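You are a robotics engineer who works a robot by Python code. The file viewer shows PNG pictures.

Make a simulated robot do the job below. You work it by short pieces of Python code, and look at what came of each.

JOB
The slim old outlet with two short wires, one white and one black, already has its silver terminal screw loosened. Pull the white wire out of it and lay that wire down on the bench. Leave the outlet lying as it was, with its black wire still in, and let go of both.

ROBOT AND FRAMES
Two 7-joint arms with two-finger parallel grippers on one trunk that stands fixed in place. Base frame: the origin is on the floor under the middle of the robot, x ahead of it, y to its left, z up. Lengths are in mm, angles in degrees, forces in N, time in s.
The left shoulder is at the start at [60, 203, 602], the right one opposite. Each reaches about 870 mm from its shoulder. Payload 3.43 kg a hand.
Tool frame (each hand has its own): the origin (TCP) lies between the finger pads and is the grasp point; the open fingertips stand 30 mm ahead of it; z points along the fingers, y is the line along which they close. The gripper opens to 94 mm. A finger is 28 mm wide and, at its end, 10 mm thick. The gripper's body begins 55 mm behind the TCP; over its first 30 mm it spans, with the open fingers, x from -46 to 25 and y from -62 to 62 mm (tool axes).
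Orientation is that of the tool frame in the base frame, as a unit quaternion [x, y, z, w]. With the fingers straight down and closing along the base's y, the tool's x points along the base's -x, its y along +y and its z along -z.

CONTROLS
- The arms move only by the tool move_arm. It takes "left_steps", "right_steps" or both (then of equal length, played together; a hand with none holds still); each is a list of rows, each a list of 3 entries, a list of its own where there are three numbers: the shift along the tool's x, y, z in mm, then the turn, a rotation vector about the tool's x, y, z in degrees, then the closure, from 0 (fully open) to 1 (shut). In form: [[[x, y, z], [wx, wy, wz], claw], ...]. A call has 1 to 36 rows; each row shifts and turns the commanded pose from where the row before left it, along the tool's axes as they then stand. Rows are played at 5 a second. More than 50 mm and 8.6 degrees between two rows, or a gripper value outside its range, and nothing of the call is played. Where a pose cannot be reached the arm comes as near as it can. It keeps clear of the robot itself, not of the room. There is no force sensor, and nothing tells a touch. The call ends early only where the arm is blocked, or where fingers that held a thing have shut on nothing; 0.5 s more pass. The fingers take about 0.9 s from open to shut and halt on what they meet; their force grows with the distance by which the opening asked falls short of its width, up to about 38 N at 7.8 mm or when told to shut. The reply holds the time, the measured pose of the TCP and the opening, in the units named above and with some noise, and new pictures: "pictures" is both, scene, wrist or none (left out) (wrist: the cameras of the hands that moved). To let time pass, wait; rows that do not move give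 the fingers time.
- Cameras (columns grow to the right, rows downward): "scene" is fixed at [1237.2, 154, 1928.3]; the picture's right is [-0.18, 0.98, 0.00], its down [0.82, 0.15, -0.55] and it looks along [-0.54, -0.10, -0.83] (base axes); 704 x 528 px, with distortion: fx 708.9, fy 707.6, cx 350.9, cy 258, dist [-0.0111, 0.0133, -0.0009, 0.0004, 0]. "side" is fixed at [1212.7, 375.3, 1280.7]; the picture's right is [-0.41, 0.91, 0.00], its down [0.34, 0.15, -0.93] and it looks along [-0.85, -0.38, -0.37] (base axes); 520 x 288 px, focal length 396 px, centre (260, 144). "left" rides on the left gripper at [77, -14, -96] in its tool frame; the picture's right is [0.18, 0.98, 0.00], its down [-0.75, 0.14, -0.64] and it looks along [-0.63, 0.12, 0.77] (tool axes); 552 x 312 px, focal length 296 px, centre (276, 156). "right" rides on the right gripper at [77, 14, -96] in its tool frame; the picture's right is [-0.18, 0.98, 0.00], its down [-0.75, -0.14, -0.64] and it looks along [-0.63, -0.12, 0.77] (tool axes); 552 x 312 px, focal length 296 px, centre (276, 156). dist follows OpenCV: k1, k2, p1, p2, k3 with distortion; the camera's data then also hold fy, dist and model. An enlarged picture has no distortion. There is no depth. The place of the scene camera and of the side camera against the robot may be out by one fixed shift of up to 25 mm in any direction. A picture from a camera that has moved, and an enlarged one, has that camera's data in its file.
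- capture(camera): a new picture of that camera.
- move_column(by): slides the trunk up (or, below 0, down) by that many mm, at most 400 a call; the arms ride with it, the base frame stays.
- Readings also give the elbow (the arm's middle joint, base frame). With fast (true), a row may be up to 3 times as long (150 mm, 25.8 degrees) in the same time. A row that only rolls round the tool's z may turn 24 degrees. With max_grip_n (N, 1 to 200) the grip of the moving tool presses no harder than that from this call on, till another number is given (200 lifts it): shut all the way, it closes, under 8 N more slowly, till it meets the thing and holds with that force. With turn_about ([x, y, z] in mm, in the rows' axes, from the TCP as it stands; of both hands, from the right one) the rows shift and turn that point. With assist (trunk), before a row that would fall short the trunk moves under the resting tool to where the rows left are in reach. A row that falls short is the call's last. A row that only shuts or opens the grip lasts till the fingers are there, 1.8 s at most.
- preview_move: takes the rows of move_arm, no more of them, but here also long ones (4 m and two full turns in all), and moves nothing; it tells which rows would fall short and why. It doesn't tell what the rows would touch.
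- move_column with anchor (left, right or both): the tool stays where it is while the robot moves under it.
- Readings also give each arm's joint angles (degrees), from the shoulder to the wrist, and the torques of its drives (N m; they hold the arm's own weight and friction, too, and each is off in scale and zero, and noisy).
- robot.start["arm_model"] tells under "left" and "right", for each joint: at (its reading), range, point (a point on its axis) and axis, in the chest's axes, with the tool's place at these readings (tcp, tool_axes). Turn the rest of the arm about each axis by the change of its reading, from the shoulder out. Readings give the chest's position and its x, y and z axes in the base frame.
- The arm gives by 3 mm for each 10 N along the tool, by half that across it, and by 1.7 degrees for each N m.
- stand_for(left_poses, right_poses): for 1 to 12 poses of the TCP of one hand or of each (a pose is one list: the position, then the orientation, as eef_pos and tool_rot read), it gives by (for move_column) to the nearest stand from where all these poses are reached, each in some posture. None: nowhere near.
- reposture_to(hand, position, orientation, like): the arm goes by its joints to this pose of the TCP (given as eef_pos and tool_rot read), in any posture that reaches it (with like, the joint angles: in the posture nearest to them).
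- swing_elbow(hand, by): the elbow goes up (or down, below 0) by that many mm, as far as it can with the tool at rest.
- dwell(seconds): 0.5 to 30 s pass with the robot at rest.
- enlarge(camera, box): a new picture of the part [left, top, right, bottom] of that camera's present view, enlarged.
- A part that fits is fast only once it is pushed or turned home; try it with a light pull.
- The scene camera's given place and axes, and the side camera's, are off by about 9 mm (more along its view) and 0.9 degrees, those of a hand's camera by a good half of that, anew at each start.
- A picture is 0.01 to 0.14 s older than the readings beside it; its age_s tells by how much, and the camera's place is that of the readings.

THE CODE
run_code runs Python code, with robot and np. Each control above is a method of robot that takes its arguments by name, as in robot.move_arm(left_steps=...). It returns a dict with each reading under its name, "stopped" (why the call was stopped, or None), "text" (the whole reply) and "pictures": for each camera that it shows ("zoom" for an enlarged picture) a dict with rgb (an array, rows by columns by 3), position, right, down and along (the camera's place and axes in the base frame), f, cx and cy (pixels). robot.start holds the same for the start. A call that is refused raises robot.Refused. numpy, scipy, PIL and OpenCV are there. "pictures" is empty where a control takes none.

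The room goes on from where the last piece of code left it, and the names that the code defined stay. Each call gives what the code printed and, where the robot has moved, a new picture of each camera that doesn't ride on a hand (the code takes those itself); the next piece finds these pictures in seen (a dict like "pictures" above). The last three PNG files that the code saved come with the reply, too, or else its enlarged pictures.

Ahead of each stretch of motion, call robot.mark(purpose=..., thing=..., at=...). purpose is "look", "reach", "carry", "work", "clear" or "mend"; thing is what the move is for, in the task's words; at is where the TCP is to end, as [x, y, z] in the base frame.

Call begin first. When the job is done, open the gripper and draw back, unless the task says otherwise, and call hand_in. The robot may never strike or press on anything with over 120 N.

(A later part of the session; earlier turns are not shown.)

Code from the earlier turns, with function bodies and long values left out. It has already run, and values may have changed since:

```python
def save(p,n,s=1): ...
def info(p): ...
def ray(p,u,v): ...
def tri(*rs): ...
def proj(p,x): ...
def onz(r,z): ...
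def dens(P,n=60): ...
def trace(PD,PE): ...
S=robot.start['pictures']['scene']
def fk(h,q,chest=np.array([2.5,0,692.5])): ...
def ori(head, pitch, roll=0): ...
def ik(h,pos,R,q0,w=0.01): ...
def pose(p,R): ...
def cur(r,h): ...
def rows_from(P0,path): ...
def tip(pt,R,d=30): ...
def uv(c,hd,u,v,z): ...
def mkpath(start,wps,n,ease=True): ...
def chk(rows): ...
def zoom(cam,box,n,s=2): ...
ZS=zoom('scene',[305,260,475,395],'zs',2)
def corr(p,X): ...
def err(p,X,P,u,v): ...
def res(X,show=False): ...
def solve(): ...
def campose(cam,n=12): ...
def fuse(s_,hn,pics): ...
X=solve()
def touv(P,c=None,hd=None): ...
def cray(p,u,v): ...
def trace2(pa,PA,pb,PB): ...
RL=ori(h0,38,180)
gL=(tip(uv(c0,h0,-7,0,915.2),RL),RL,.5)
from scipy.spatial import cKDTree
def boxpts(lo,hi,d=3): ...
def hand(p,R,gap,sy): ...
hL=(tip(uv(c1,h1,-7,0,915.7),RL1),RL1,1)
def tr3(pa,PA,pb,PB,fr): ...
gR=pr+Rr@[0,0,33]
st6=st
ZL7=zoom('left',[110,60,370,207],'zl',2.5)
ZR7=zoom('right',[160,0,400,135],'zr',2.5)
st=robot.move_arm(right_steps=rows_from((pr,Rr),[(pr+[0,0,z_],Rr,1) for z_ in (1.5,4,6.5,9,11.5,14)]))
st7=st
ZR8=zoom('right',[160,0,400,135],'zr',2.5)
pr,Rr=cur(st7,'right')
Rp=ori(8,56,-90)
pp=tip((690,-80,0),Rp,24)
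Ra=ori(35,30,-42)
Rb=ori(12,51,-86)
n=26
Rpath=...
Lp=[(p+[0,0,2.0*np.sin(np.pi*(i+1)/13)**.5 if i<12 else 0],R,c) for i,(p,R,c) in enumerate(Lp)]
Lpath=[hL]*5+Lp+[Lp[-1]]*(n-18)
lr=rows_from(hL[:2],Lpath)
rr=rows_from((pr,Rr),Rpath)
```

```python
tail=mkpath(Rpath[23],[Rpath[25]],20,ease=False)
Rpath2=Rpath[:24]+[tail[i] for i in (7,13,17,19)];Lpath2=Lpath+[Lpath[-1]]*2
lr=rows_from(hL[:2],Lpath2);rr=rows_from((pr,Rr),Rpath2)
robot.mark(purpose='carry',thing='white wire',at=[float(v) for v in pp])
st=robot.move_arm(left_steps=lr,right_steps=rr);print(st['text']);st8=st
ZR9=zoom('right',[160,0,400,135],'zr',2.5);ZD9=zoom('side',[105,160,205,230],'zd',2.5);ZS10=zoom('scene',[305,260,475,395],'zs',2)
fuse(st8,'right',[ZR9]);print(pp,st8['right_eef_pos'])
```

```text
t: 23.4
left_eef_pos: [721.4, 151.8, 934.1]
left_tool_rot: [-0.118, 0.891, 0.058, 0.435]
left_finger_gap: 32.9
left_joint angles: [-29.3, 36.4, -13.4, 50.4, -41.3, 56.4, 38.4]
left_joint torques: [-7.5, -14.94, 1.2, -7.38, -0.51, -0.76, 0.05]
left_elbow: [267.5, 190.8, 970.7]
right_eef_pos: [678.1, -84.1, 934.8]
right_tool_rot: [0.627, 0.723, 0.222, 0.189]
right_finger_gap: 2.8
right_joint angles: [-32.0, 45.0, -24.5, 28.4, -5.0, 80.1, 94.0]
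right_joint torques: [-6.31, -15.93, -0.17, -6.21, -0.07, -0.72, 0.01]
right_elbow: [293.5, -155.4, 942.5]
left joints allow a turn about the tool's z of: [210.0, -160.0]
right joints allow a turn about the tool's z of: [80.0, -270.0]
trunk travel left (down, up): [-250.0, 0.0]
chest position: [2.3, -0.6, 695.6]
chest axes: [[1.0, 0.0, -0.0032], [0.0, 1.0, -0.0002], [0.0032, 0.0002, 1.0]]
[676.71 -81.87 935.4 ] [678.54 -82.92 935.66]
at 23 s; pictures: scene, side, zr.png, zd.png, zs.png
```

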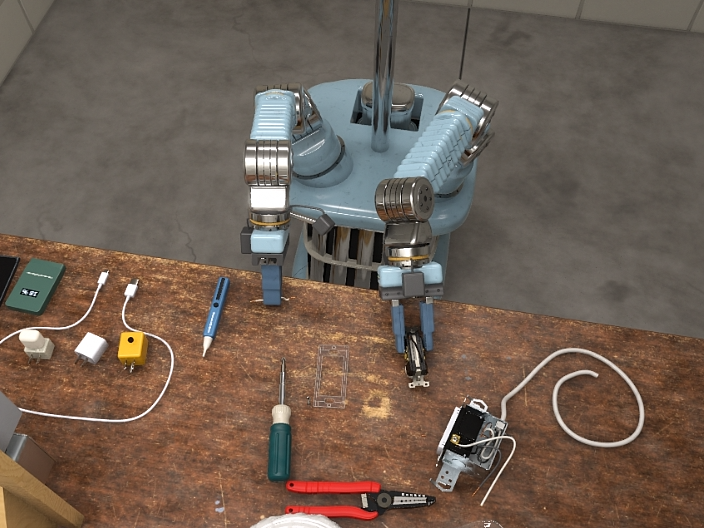

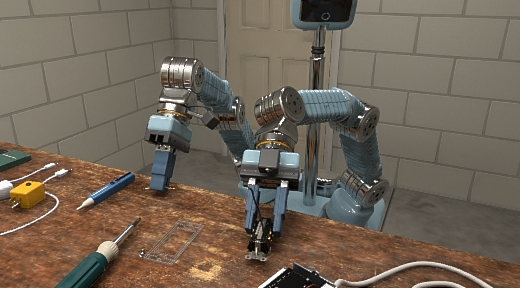

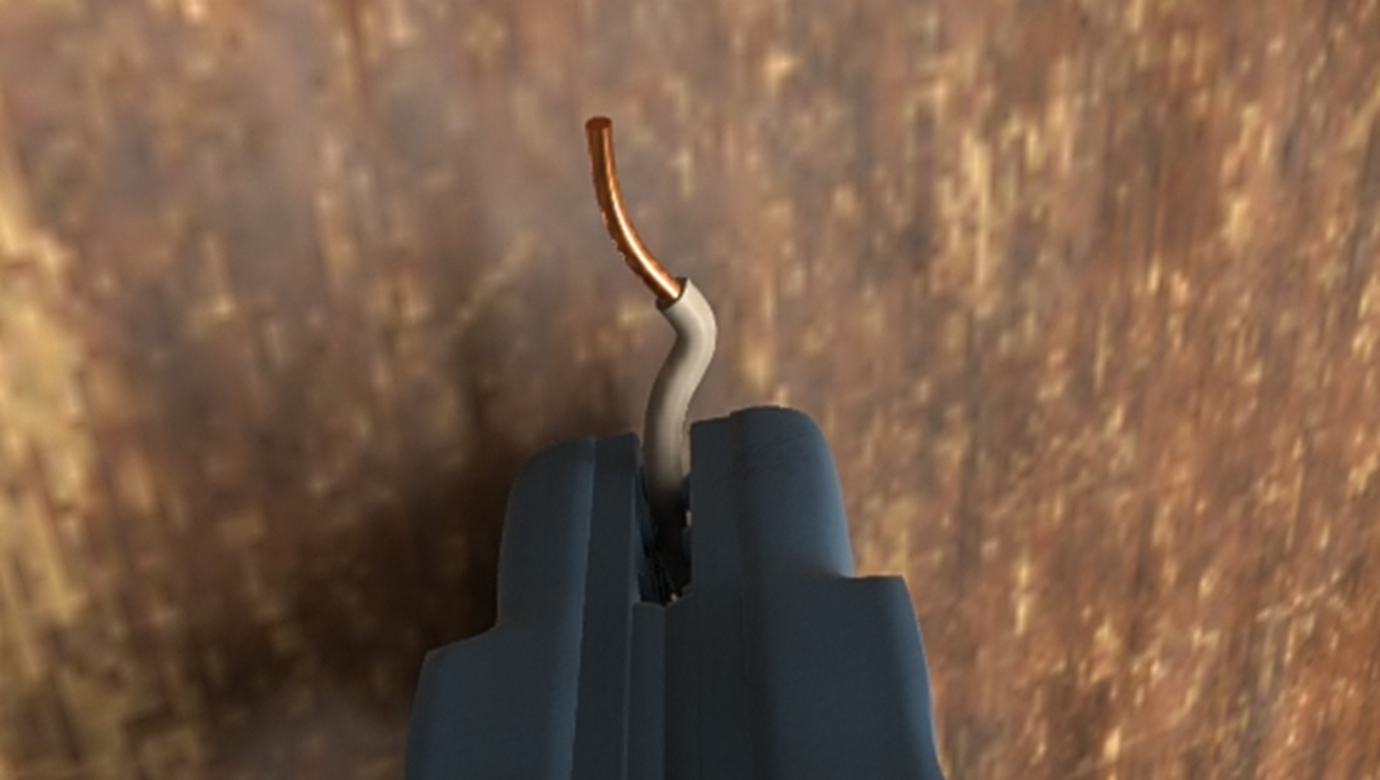

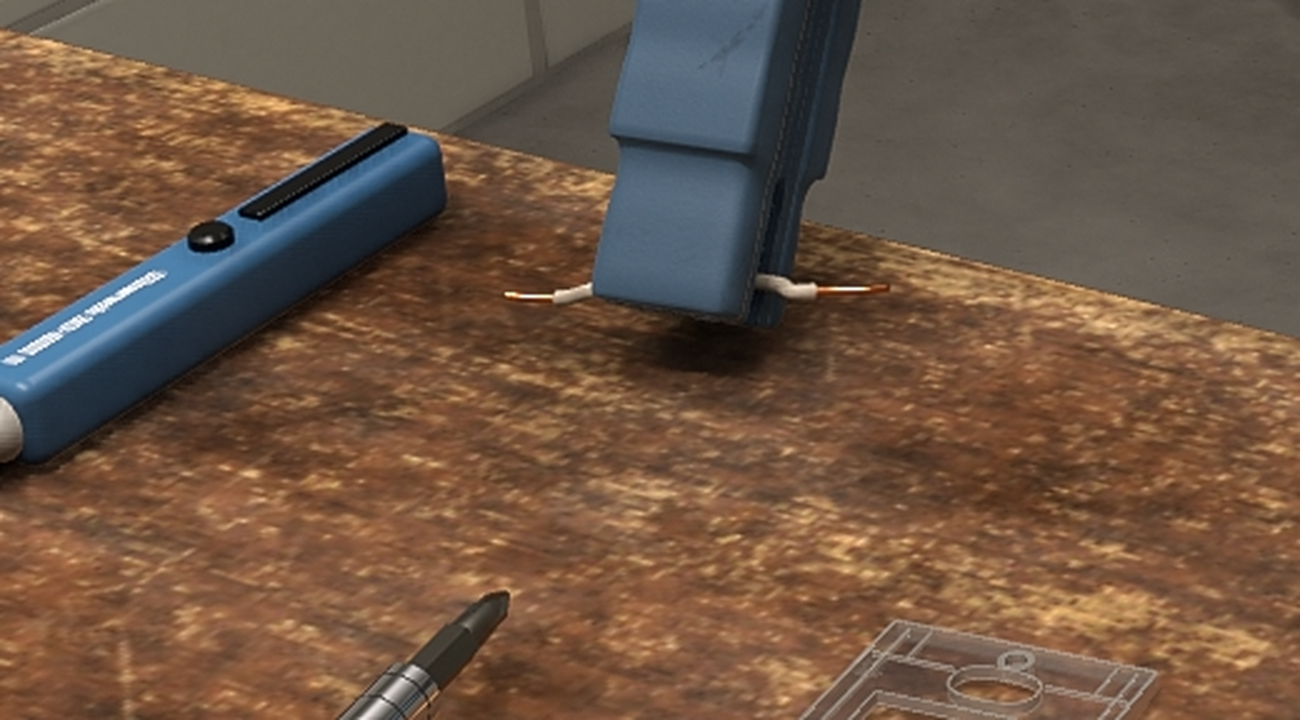

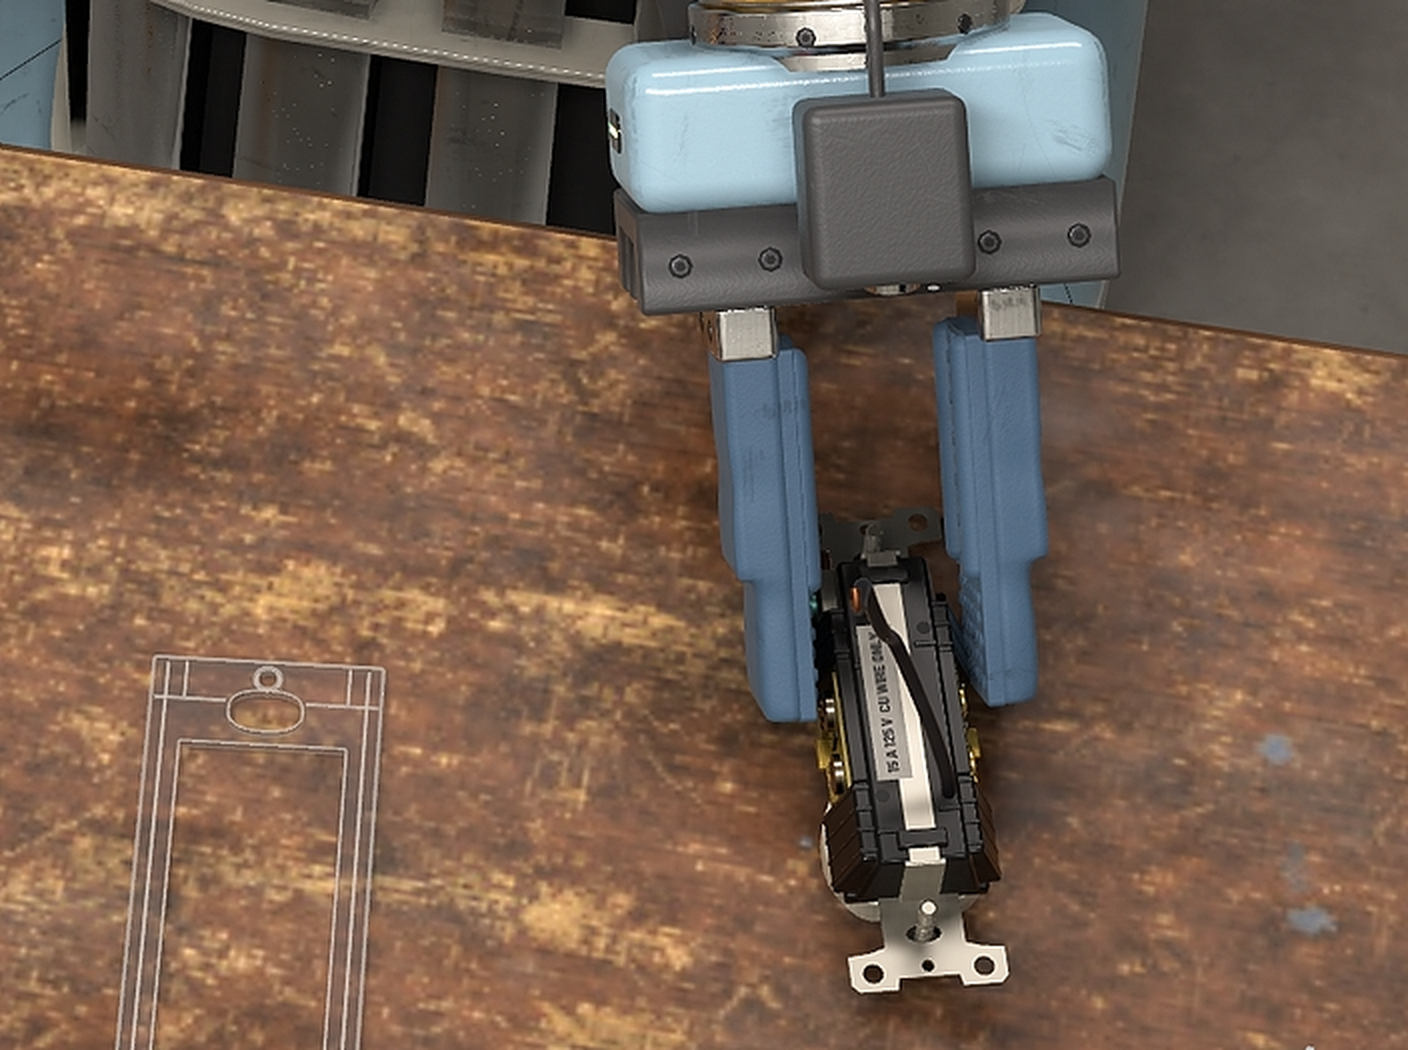

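```python
import cv2
ZD10=zoom('side',[205,195,325,268],'zd',2.5);ZS11=zoom('scene',[220,265,330,347],'zs',2);RF=robot.capture(camera='right')['pictures']['right'];RF['s']=1;RF['cam']='right';fuse(st8,'right',[RF])
def ortho(p,z,xr,yr,d=.25):
    c=corr(p,X);xs,ys=np.meshgrid(np.arange(*xr,d),np.arange(*yr,d));P=np.stack([xs,ys,np.full_like(xs,z)],-1)-c['position']
    zz=P@c['along'];u=(c['cx']+c['f']*(P@c['right'])/zz)/p['s']-.5;v=(c['cy']+c['f']*(P@c['down'])/zz)/p['s']-.5
    im=cv2.remap(p['rgb'].astype(np.float32).mean(2),u.astype(np.float32),v.astype(np.float32),cv2.INTER_LINEAR)
    return cv2.GaussianBlur(im,(0,0),2)-cv2.GaussianBlur(im,(0,0),16)
for z in (896,898,900,902,904):
    T=ortho(RF,z,(715,745),(-130,-80));I=ortho(ZS11,z,(707,753),(-138,-72));m=cv2.matchTemplate(I,T,cv2.TM_CCOEFF_NORMED);_,mx,_,lc=cv2.minMaxLoc(m)
    T=ortho(ZD9,z,(715,745),(-130,-80));m=cv2.matchTemplate(I,T,cv2.TM_CCOEFF_NORMED);_,mx2,_,lc2=cv2.minMaxLoc(m)
    print(z,round(mx,2),np.array(lc)*.25-8,round(mx2,2),np.array(lc2)*.25-8)
```

```text
896 0.33 [-6.25  1.75] 0.97 [3.75 4.5 ]
898 0.45 [-3.5   1.25] 0.97 [2.  2.5]
900 0.5 [-0.75  0.5 ] 0.97 [0.5  0.25]
902 0.51 [ 2.25 -0.25] 0.96 [-1.25 -1.75]
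904 0.53 [ 5.   -1.25] 0.97 [-2.75 -4.  ]
at 23 s; pictures: zd.png, zs.png
```

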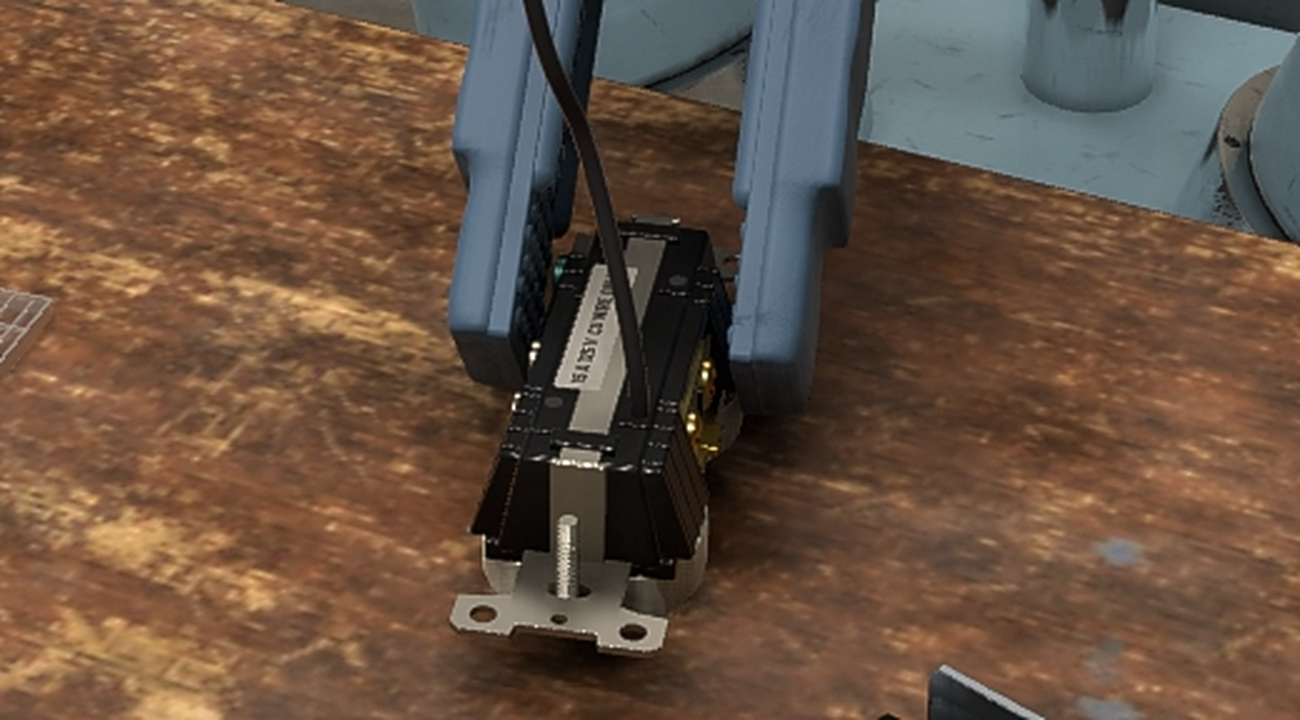

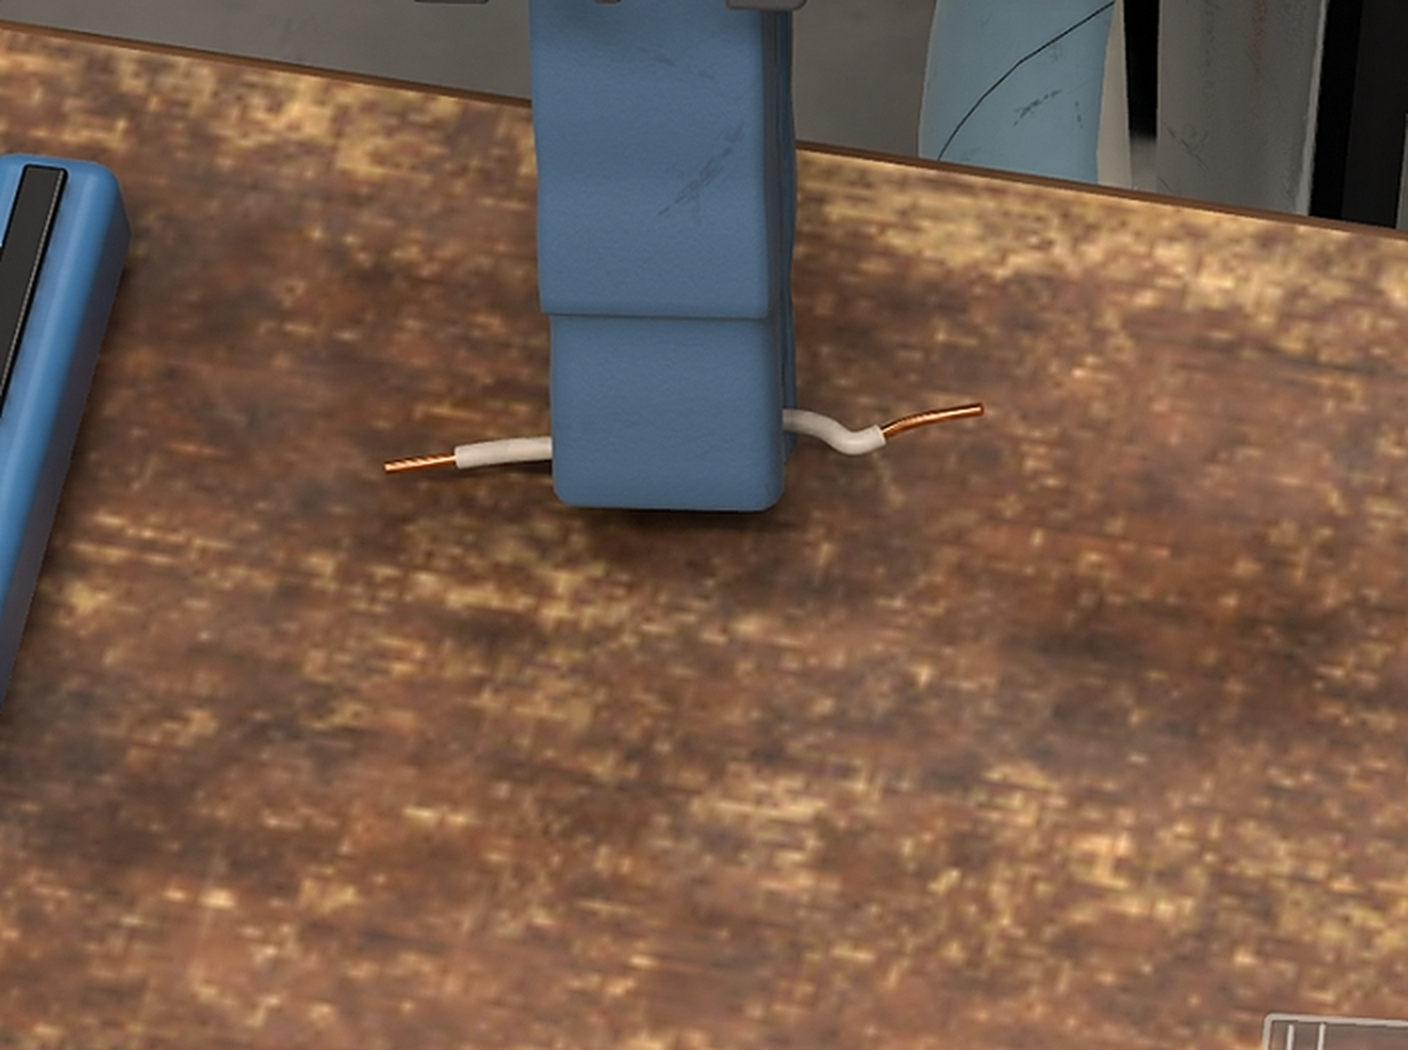

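```python
robot.mark(purpose='clear',thing='white wire and slim old outlet',at=[float(v) for v in pp])
z3=[0,0,0]
st=robot.move_arm(left_steps=[[z3,z3,.58],[z3,z3,.4]],right_steps=[[z3,z3,.93],[z3,z3,.885]]);print(st['text']);st9=st
ZR10=zoom('right',[160,0,400,135],'zr',2.5);ZD11=zoom('side',[105,160,205,230],'zd',2.5);ZS12=zoom('scene',[235,255,455,405],'zs',2)
```

```text
t: 24.4
left_eef_pos: [721.8, 151.8, 933.8]
left_tool_rot: [-0.118, 0.891, 0.059, 0.434]
left_finger_gap: 57.0
left_joint angles: [-29.1, 36.6, -13.3, 50.0, -41.1, 56.6, 38.2]
left_joint torques: [-7.45, -14.45, 1.15, -7.02, -0.47, -0.7, 0.07]
left_elbow: [270.4, 189.9, 971.5]
right_eef_pos: [679.5, -83.1, 936.8]
right_tool_rot: [0.627, 0.723, 0.222, 0.189]
right_finger_gap: 11.1
right_joint angles: [-31.8, 45.3, -24.4, 27.4, -4.9, 80.7, 93.9]
right_joint torques: [-5.83, -15.59, -0.02, -6.27, 0.03, -0.61, 0.05]
right_elbow: [293.7, -156.3, 947.4]
left joints allow a turn about the tool's z of: [210.0, -160.0]
right joints allow a turn about the tool's z of: [80.0, -270.0]
trunk travel left (down, up): [-250.0, 0.0]
chest position: [2.3, -0.6, 695.6]
chest axes: [[1.0, 0.0, -0.0031], [0.0, 1.0, -0.0002], [0.0031, 0.0002, 1.0]]
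at 24 s; pictures: scene, side, zr.png, zd.png, zs.png
```

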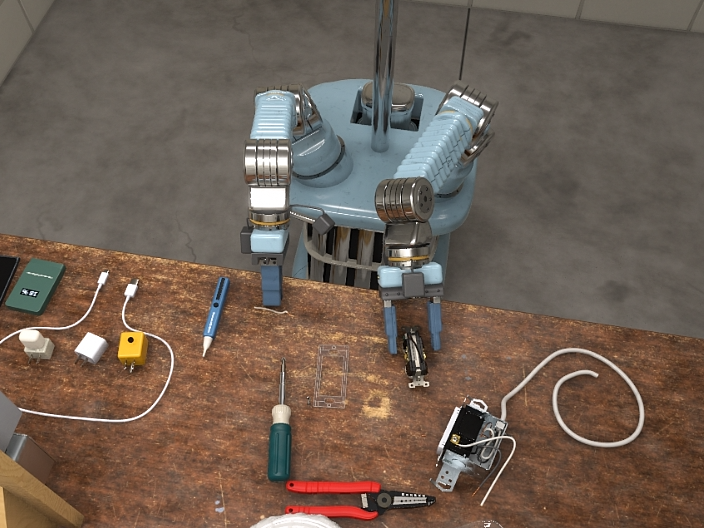

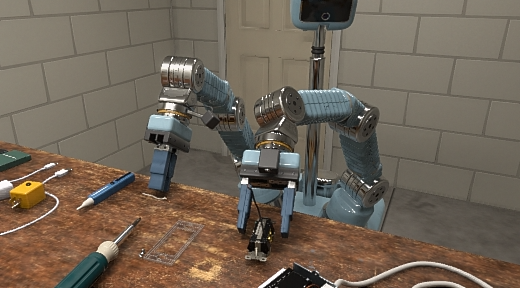

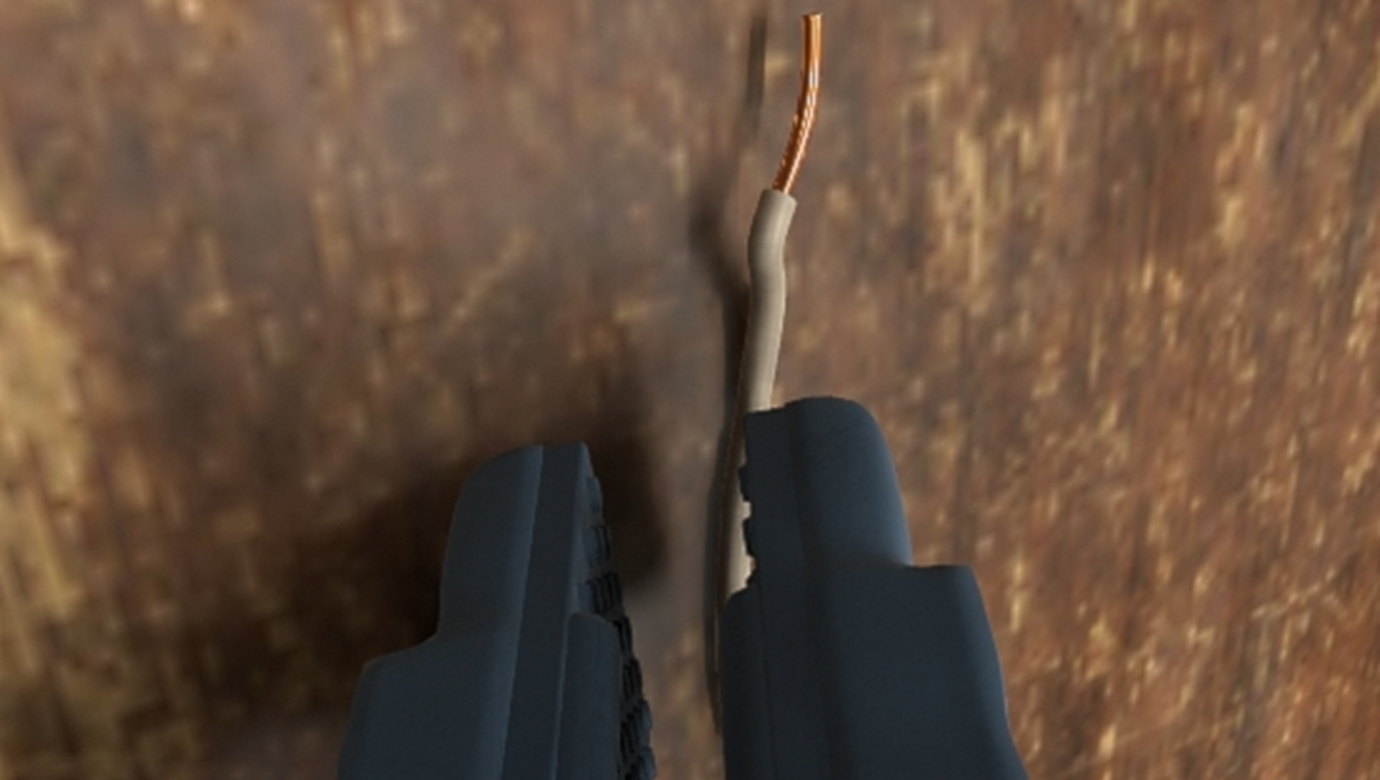

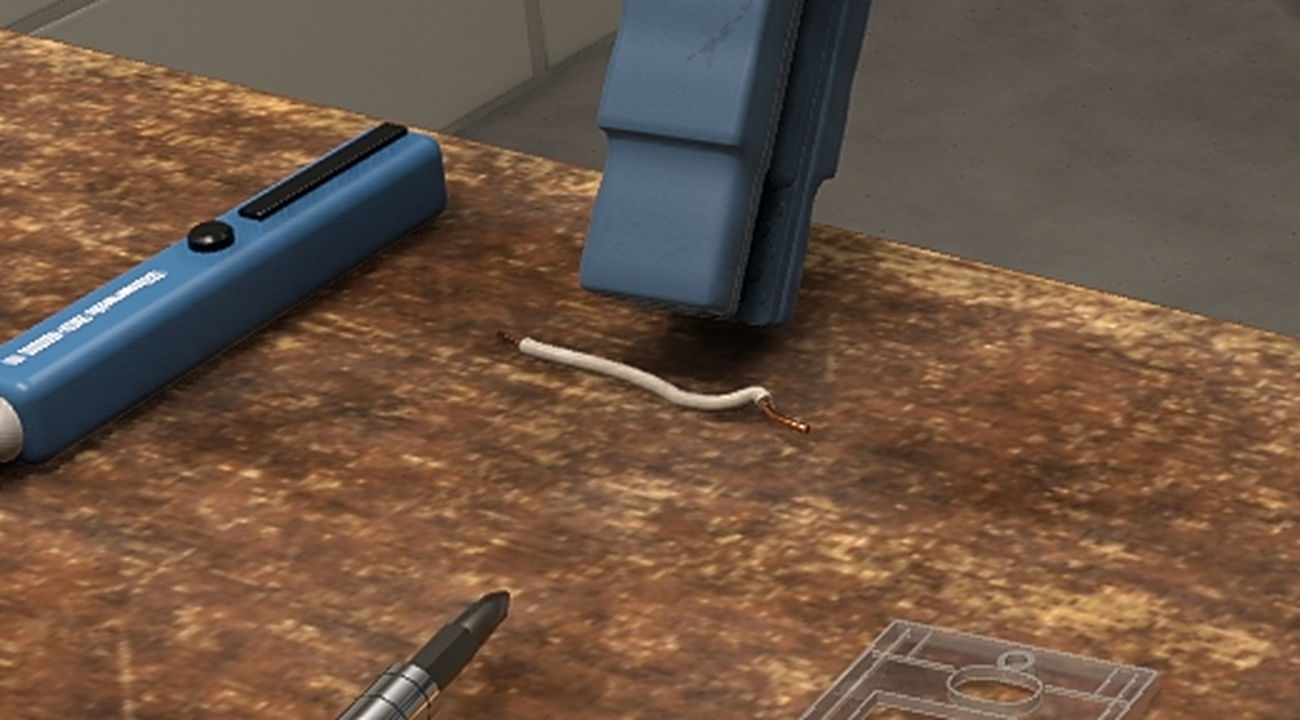

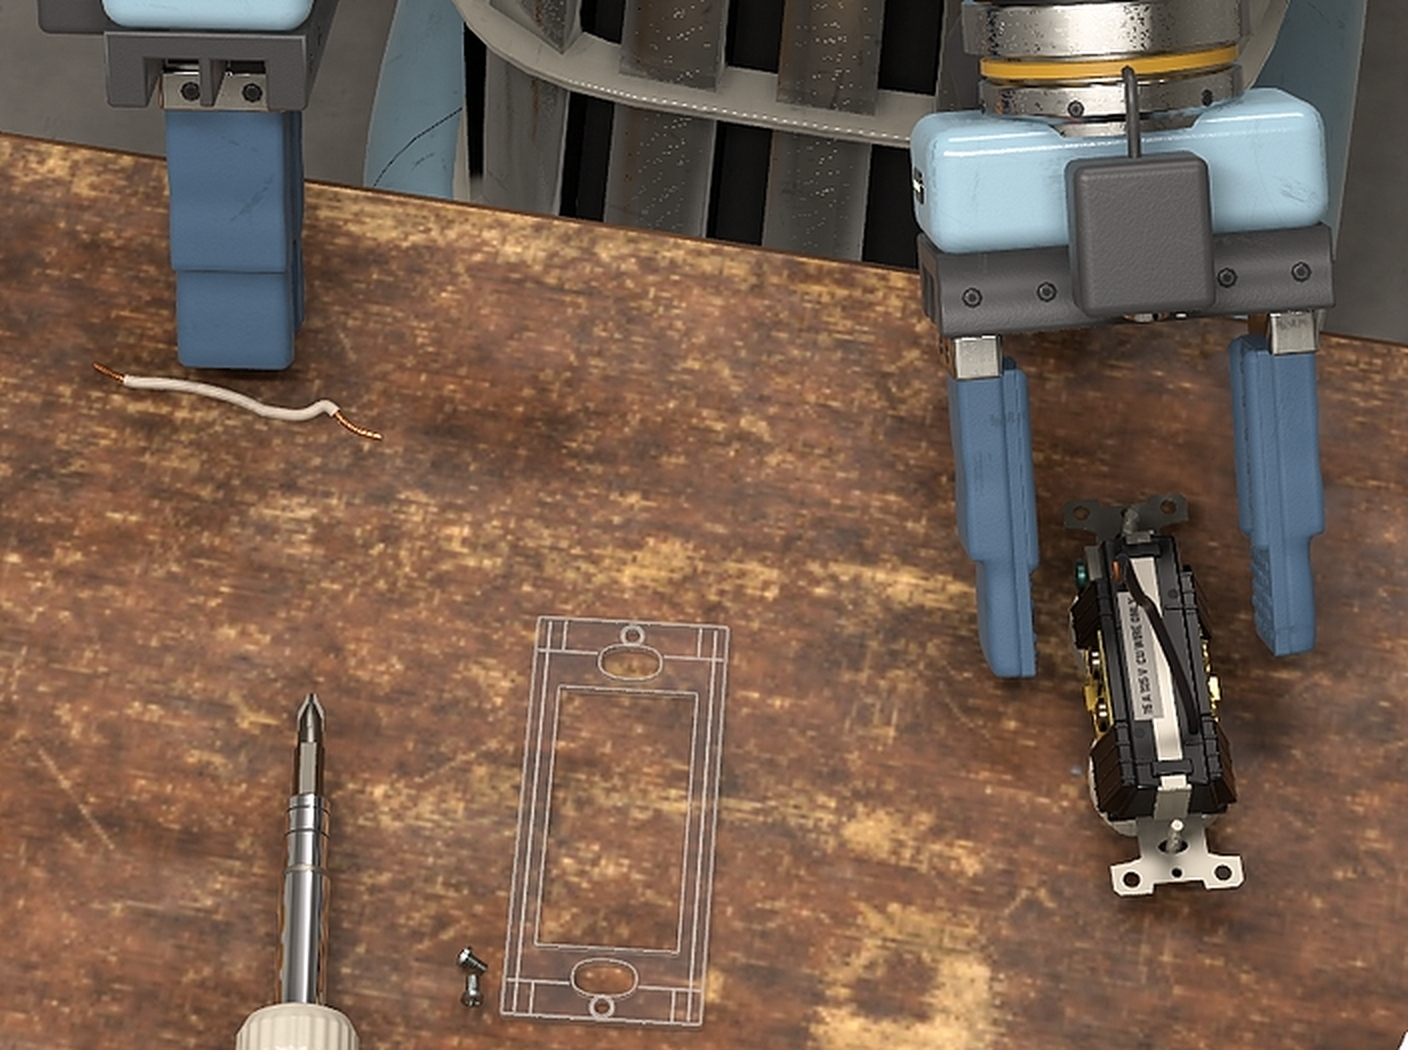

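```python
pl,Rl=cur(st9,'left');pr,Rr=cur(st9,'right')
n=9
Lpath=mkpath((pl,Rl,.4),[(pl+[-100,-15,85],Rl,0)],n)
Re=ori(8,45,-90)
Rpath=mkpath((pr,Rr,.885),[(pr+[-70,-25,75],Re,0)],n)
Rpath=[(p,R,c) for (p,R,_),c in zip(Rpath,[.885,.885,.885,.8,.6,.4,.2,0,0])]
lr=rows_from((pl,Rl),Lpath);rr=rows_from((pr,Rr),Rpath)
cl=[round(cKDTree(hand(a_[0],a_[1],94*(1-a_[2]),-1)).query(hand(b_[0],b_[1],94*(1-b_[2]),1))[0].min(),1) for a_,b_ in zip(Lpath,Rpath)]
pv=robot.preview_move(left_steps=lr,right_steps=rr)['text'];print(pv,min(cl))
if 'every' in pv and min(cl)>20:
    robot.mark(purpose='clear',thing='white wire and slim old outlet',at=[float(v) for v in Rpath[-1][0]])
    st=robot.move_arm(left_steps=lr,right_steps=rr);print(st['text'])
    zoom('scene',[305,260,475,395],'zs',2);zoom('side',[120,165,320,275],'zd',2.5)
```

```text
every row is in reach 58.5
t: 26.7
left_eef_pos: [621.7, 139.1, 1017.7]
left_tool_rot: [-0.117, 0.89, 0.058, 0.436]
left_finger_gap: 92.1
left_joint angles: [-40.7, 23.5, -14.2, 58.0, -45.9, 66.9, 40.8]
left_joint torques: [-6.38, -9.64, 1.81, -6.67, -0.45, -0.6, 0.03]
left_elbow: [199.9, 208.9, 1013.5]
right_eef_pos: [608.5, -108.9, 1011.5]
right_tool_rot: [0.606, 0.697, 0.291, 0.249]
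right_finger_gap: 94.0
right_joint angles: [-46.3, 23.2, -28.7, 56.0, -14.9, 65.2, 98.7]
right_joint torques: [-4.39, -9.02, 0.74, -6.96, -0.13, -0.73, 0.1]
right_elbow: [187.3, -206.4, 1014.3]
left joints allow a turn about the tool's z of: [210.0, -140.0]
right joints allow a turn about the tool's z of: [80.0, -280.0]
trunk travel left (down, up): [-250.0, 0.0]
chest position: [1.5, 0.4, 694.2]
chest axes: [[1.0, 0.0, -0.0025], [0.0, 1.0, 0.0], [0.0025, 0.0, 1.0]]
at 27 s; pictures: scene, side, zs.png, zd.png
```

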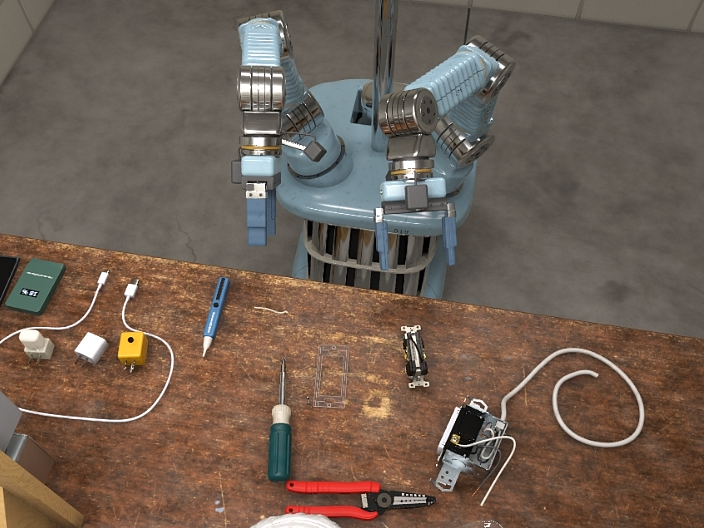

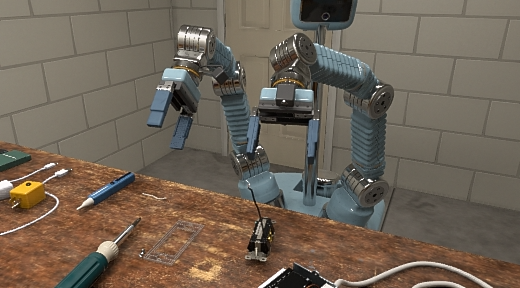

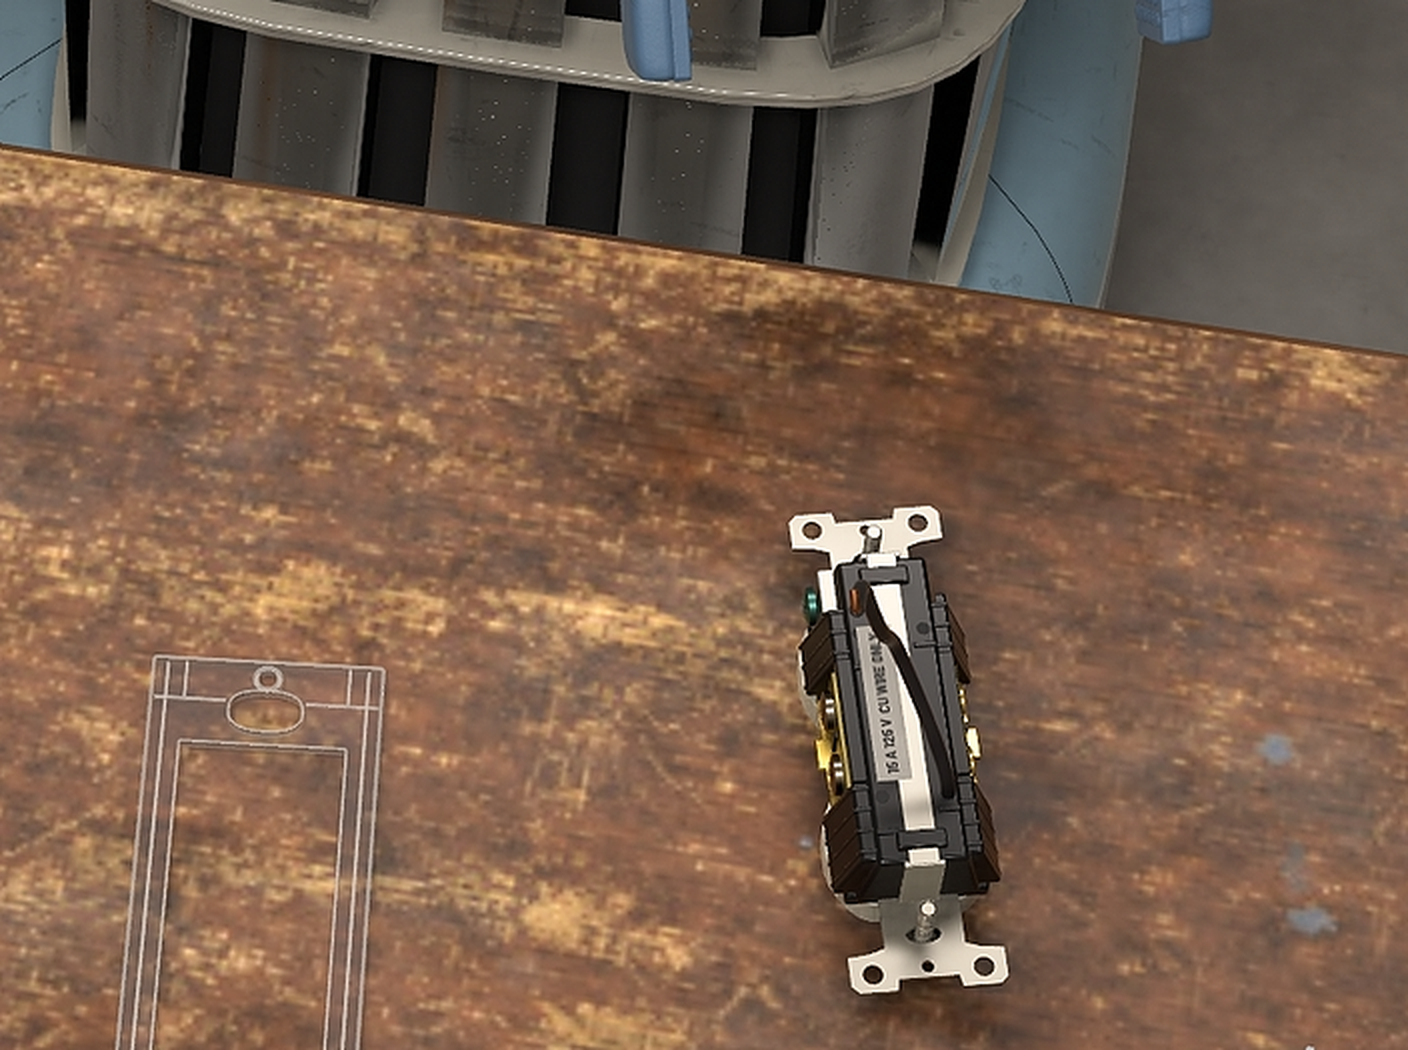

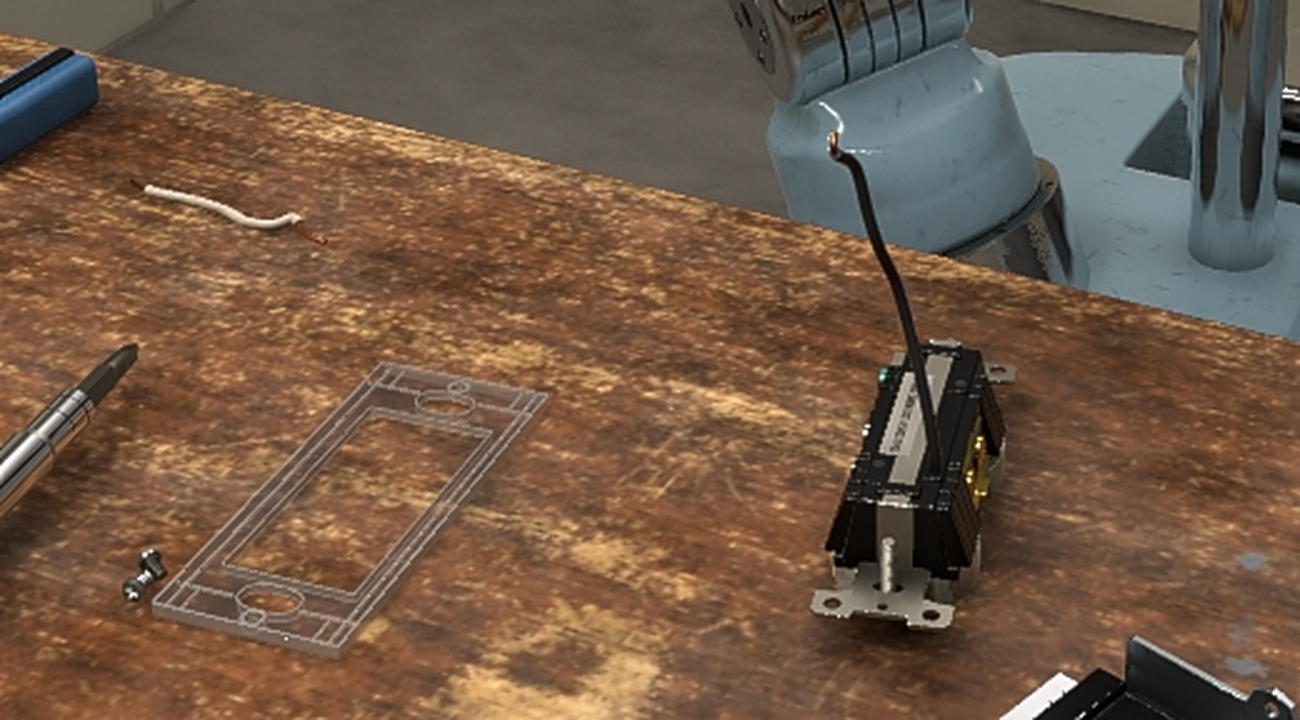

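Request:
hand_in()

```text
Handed in.
```

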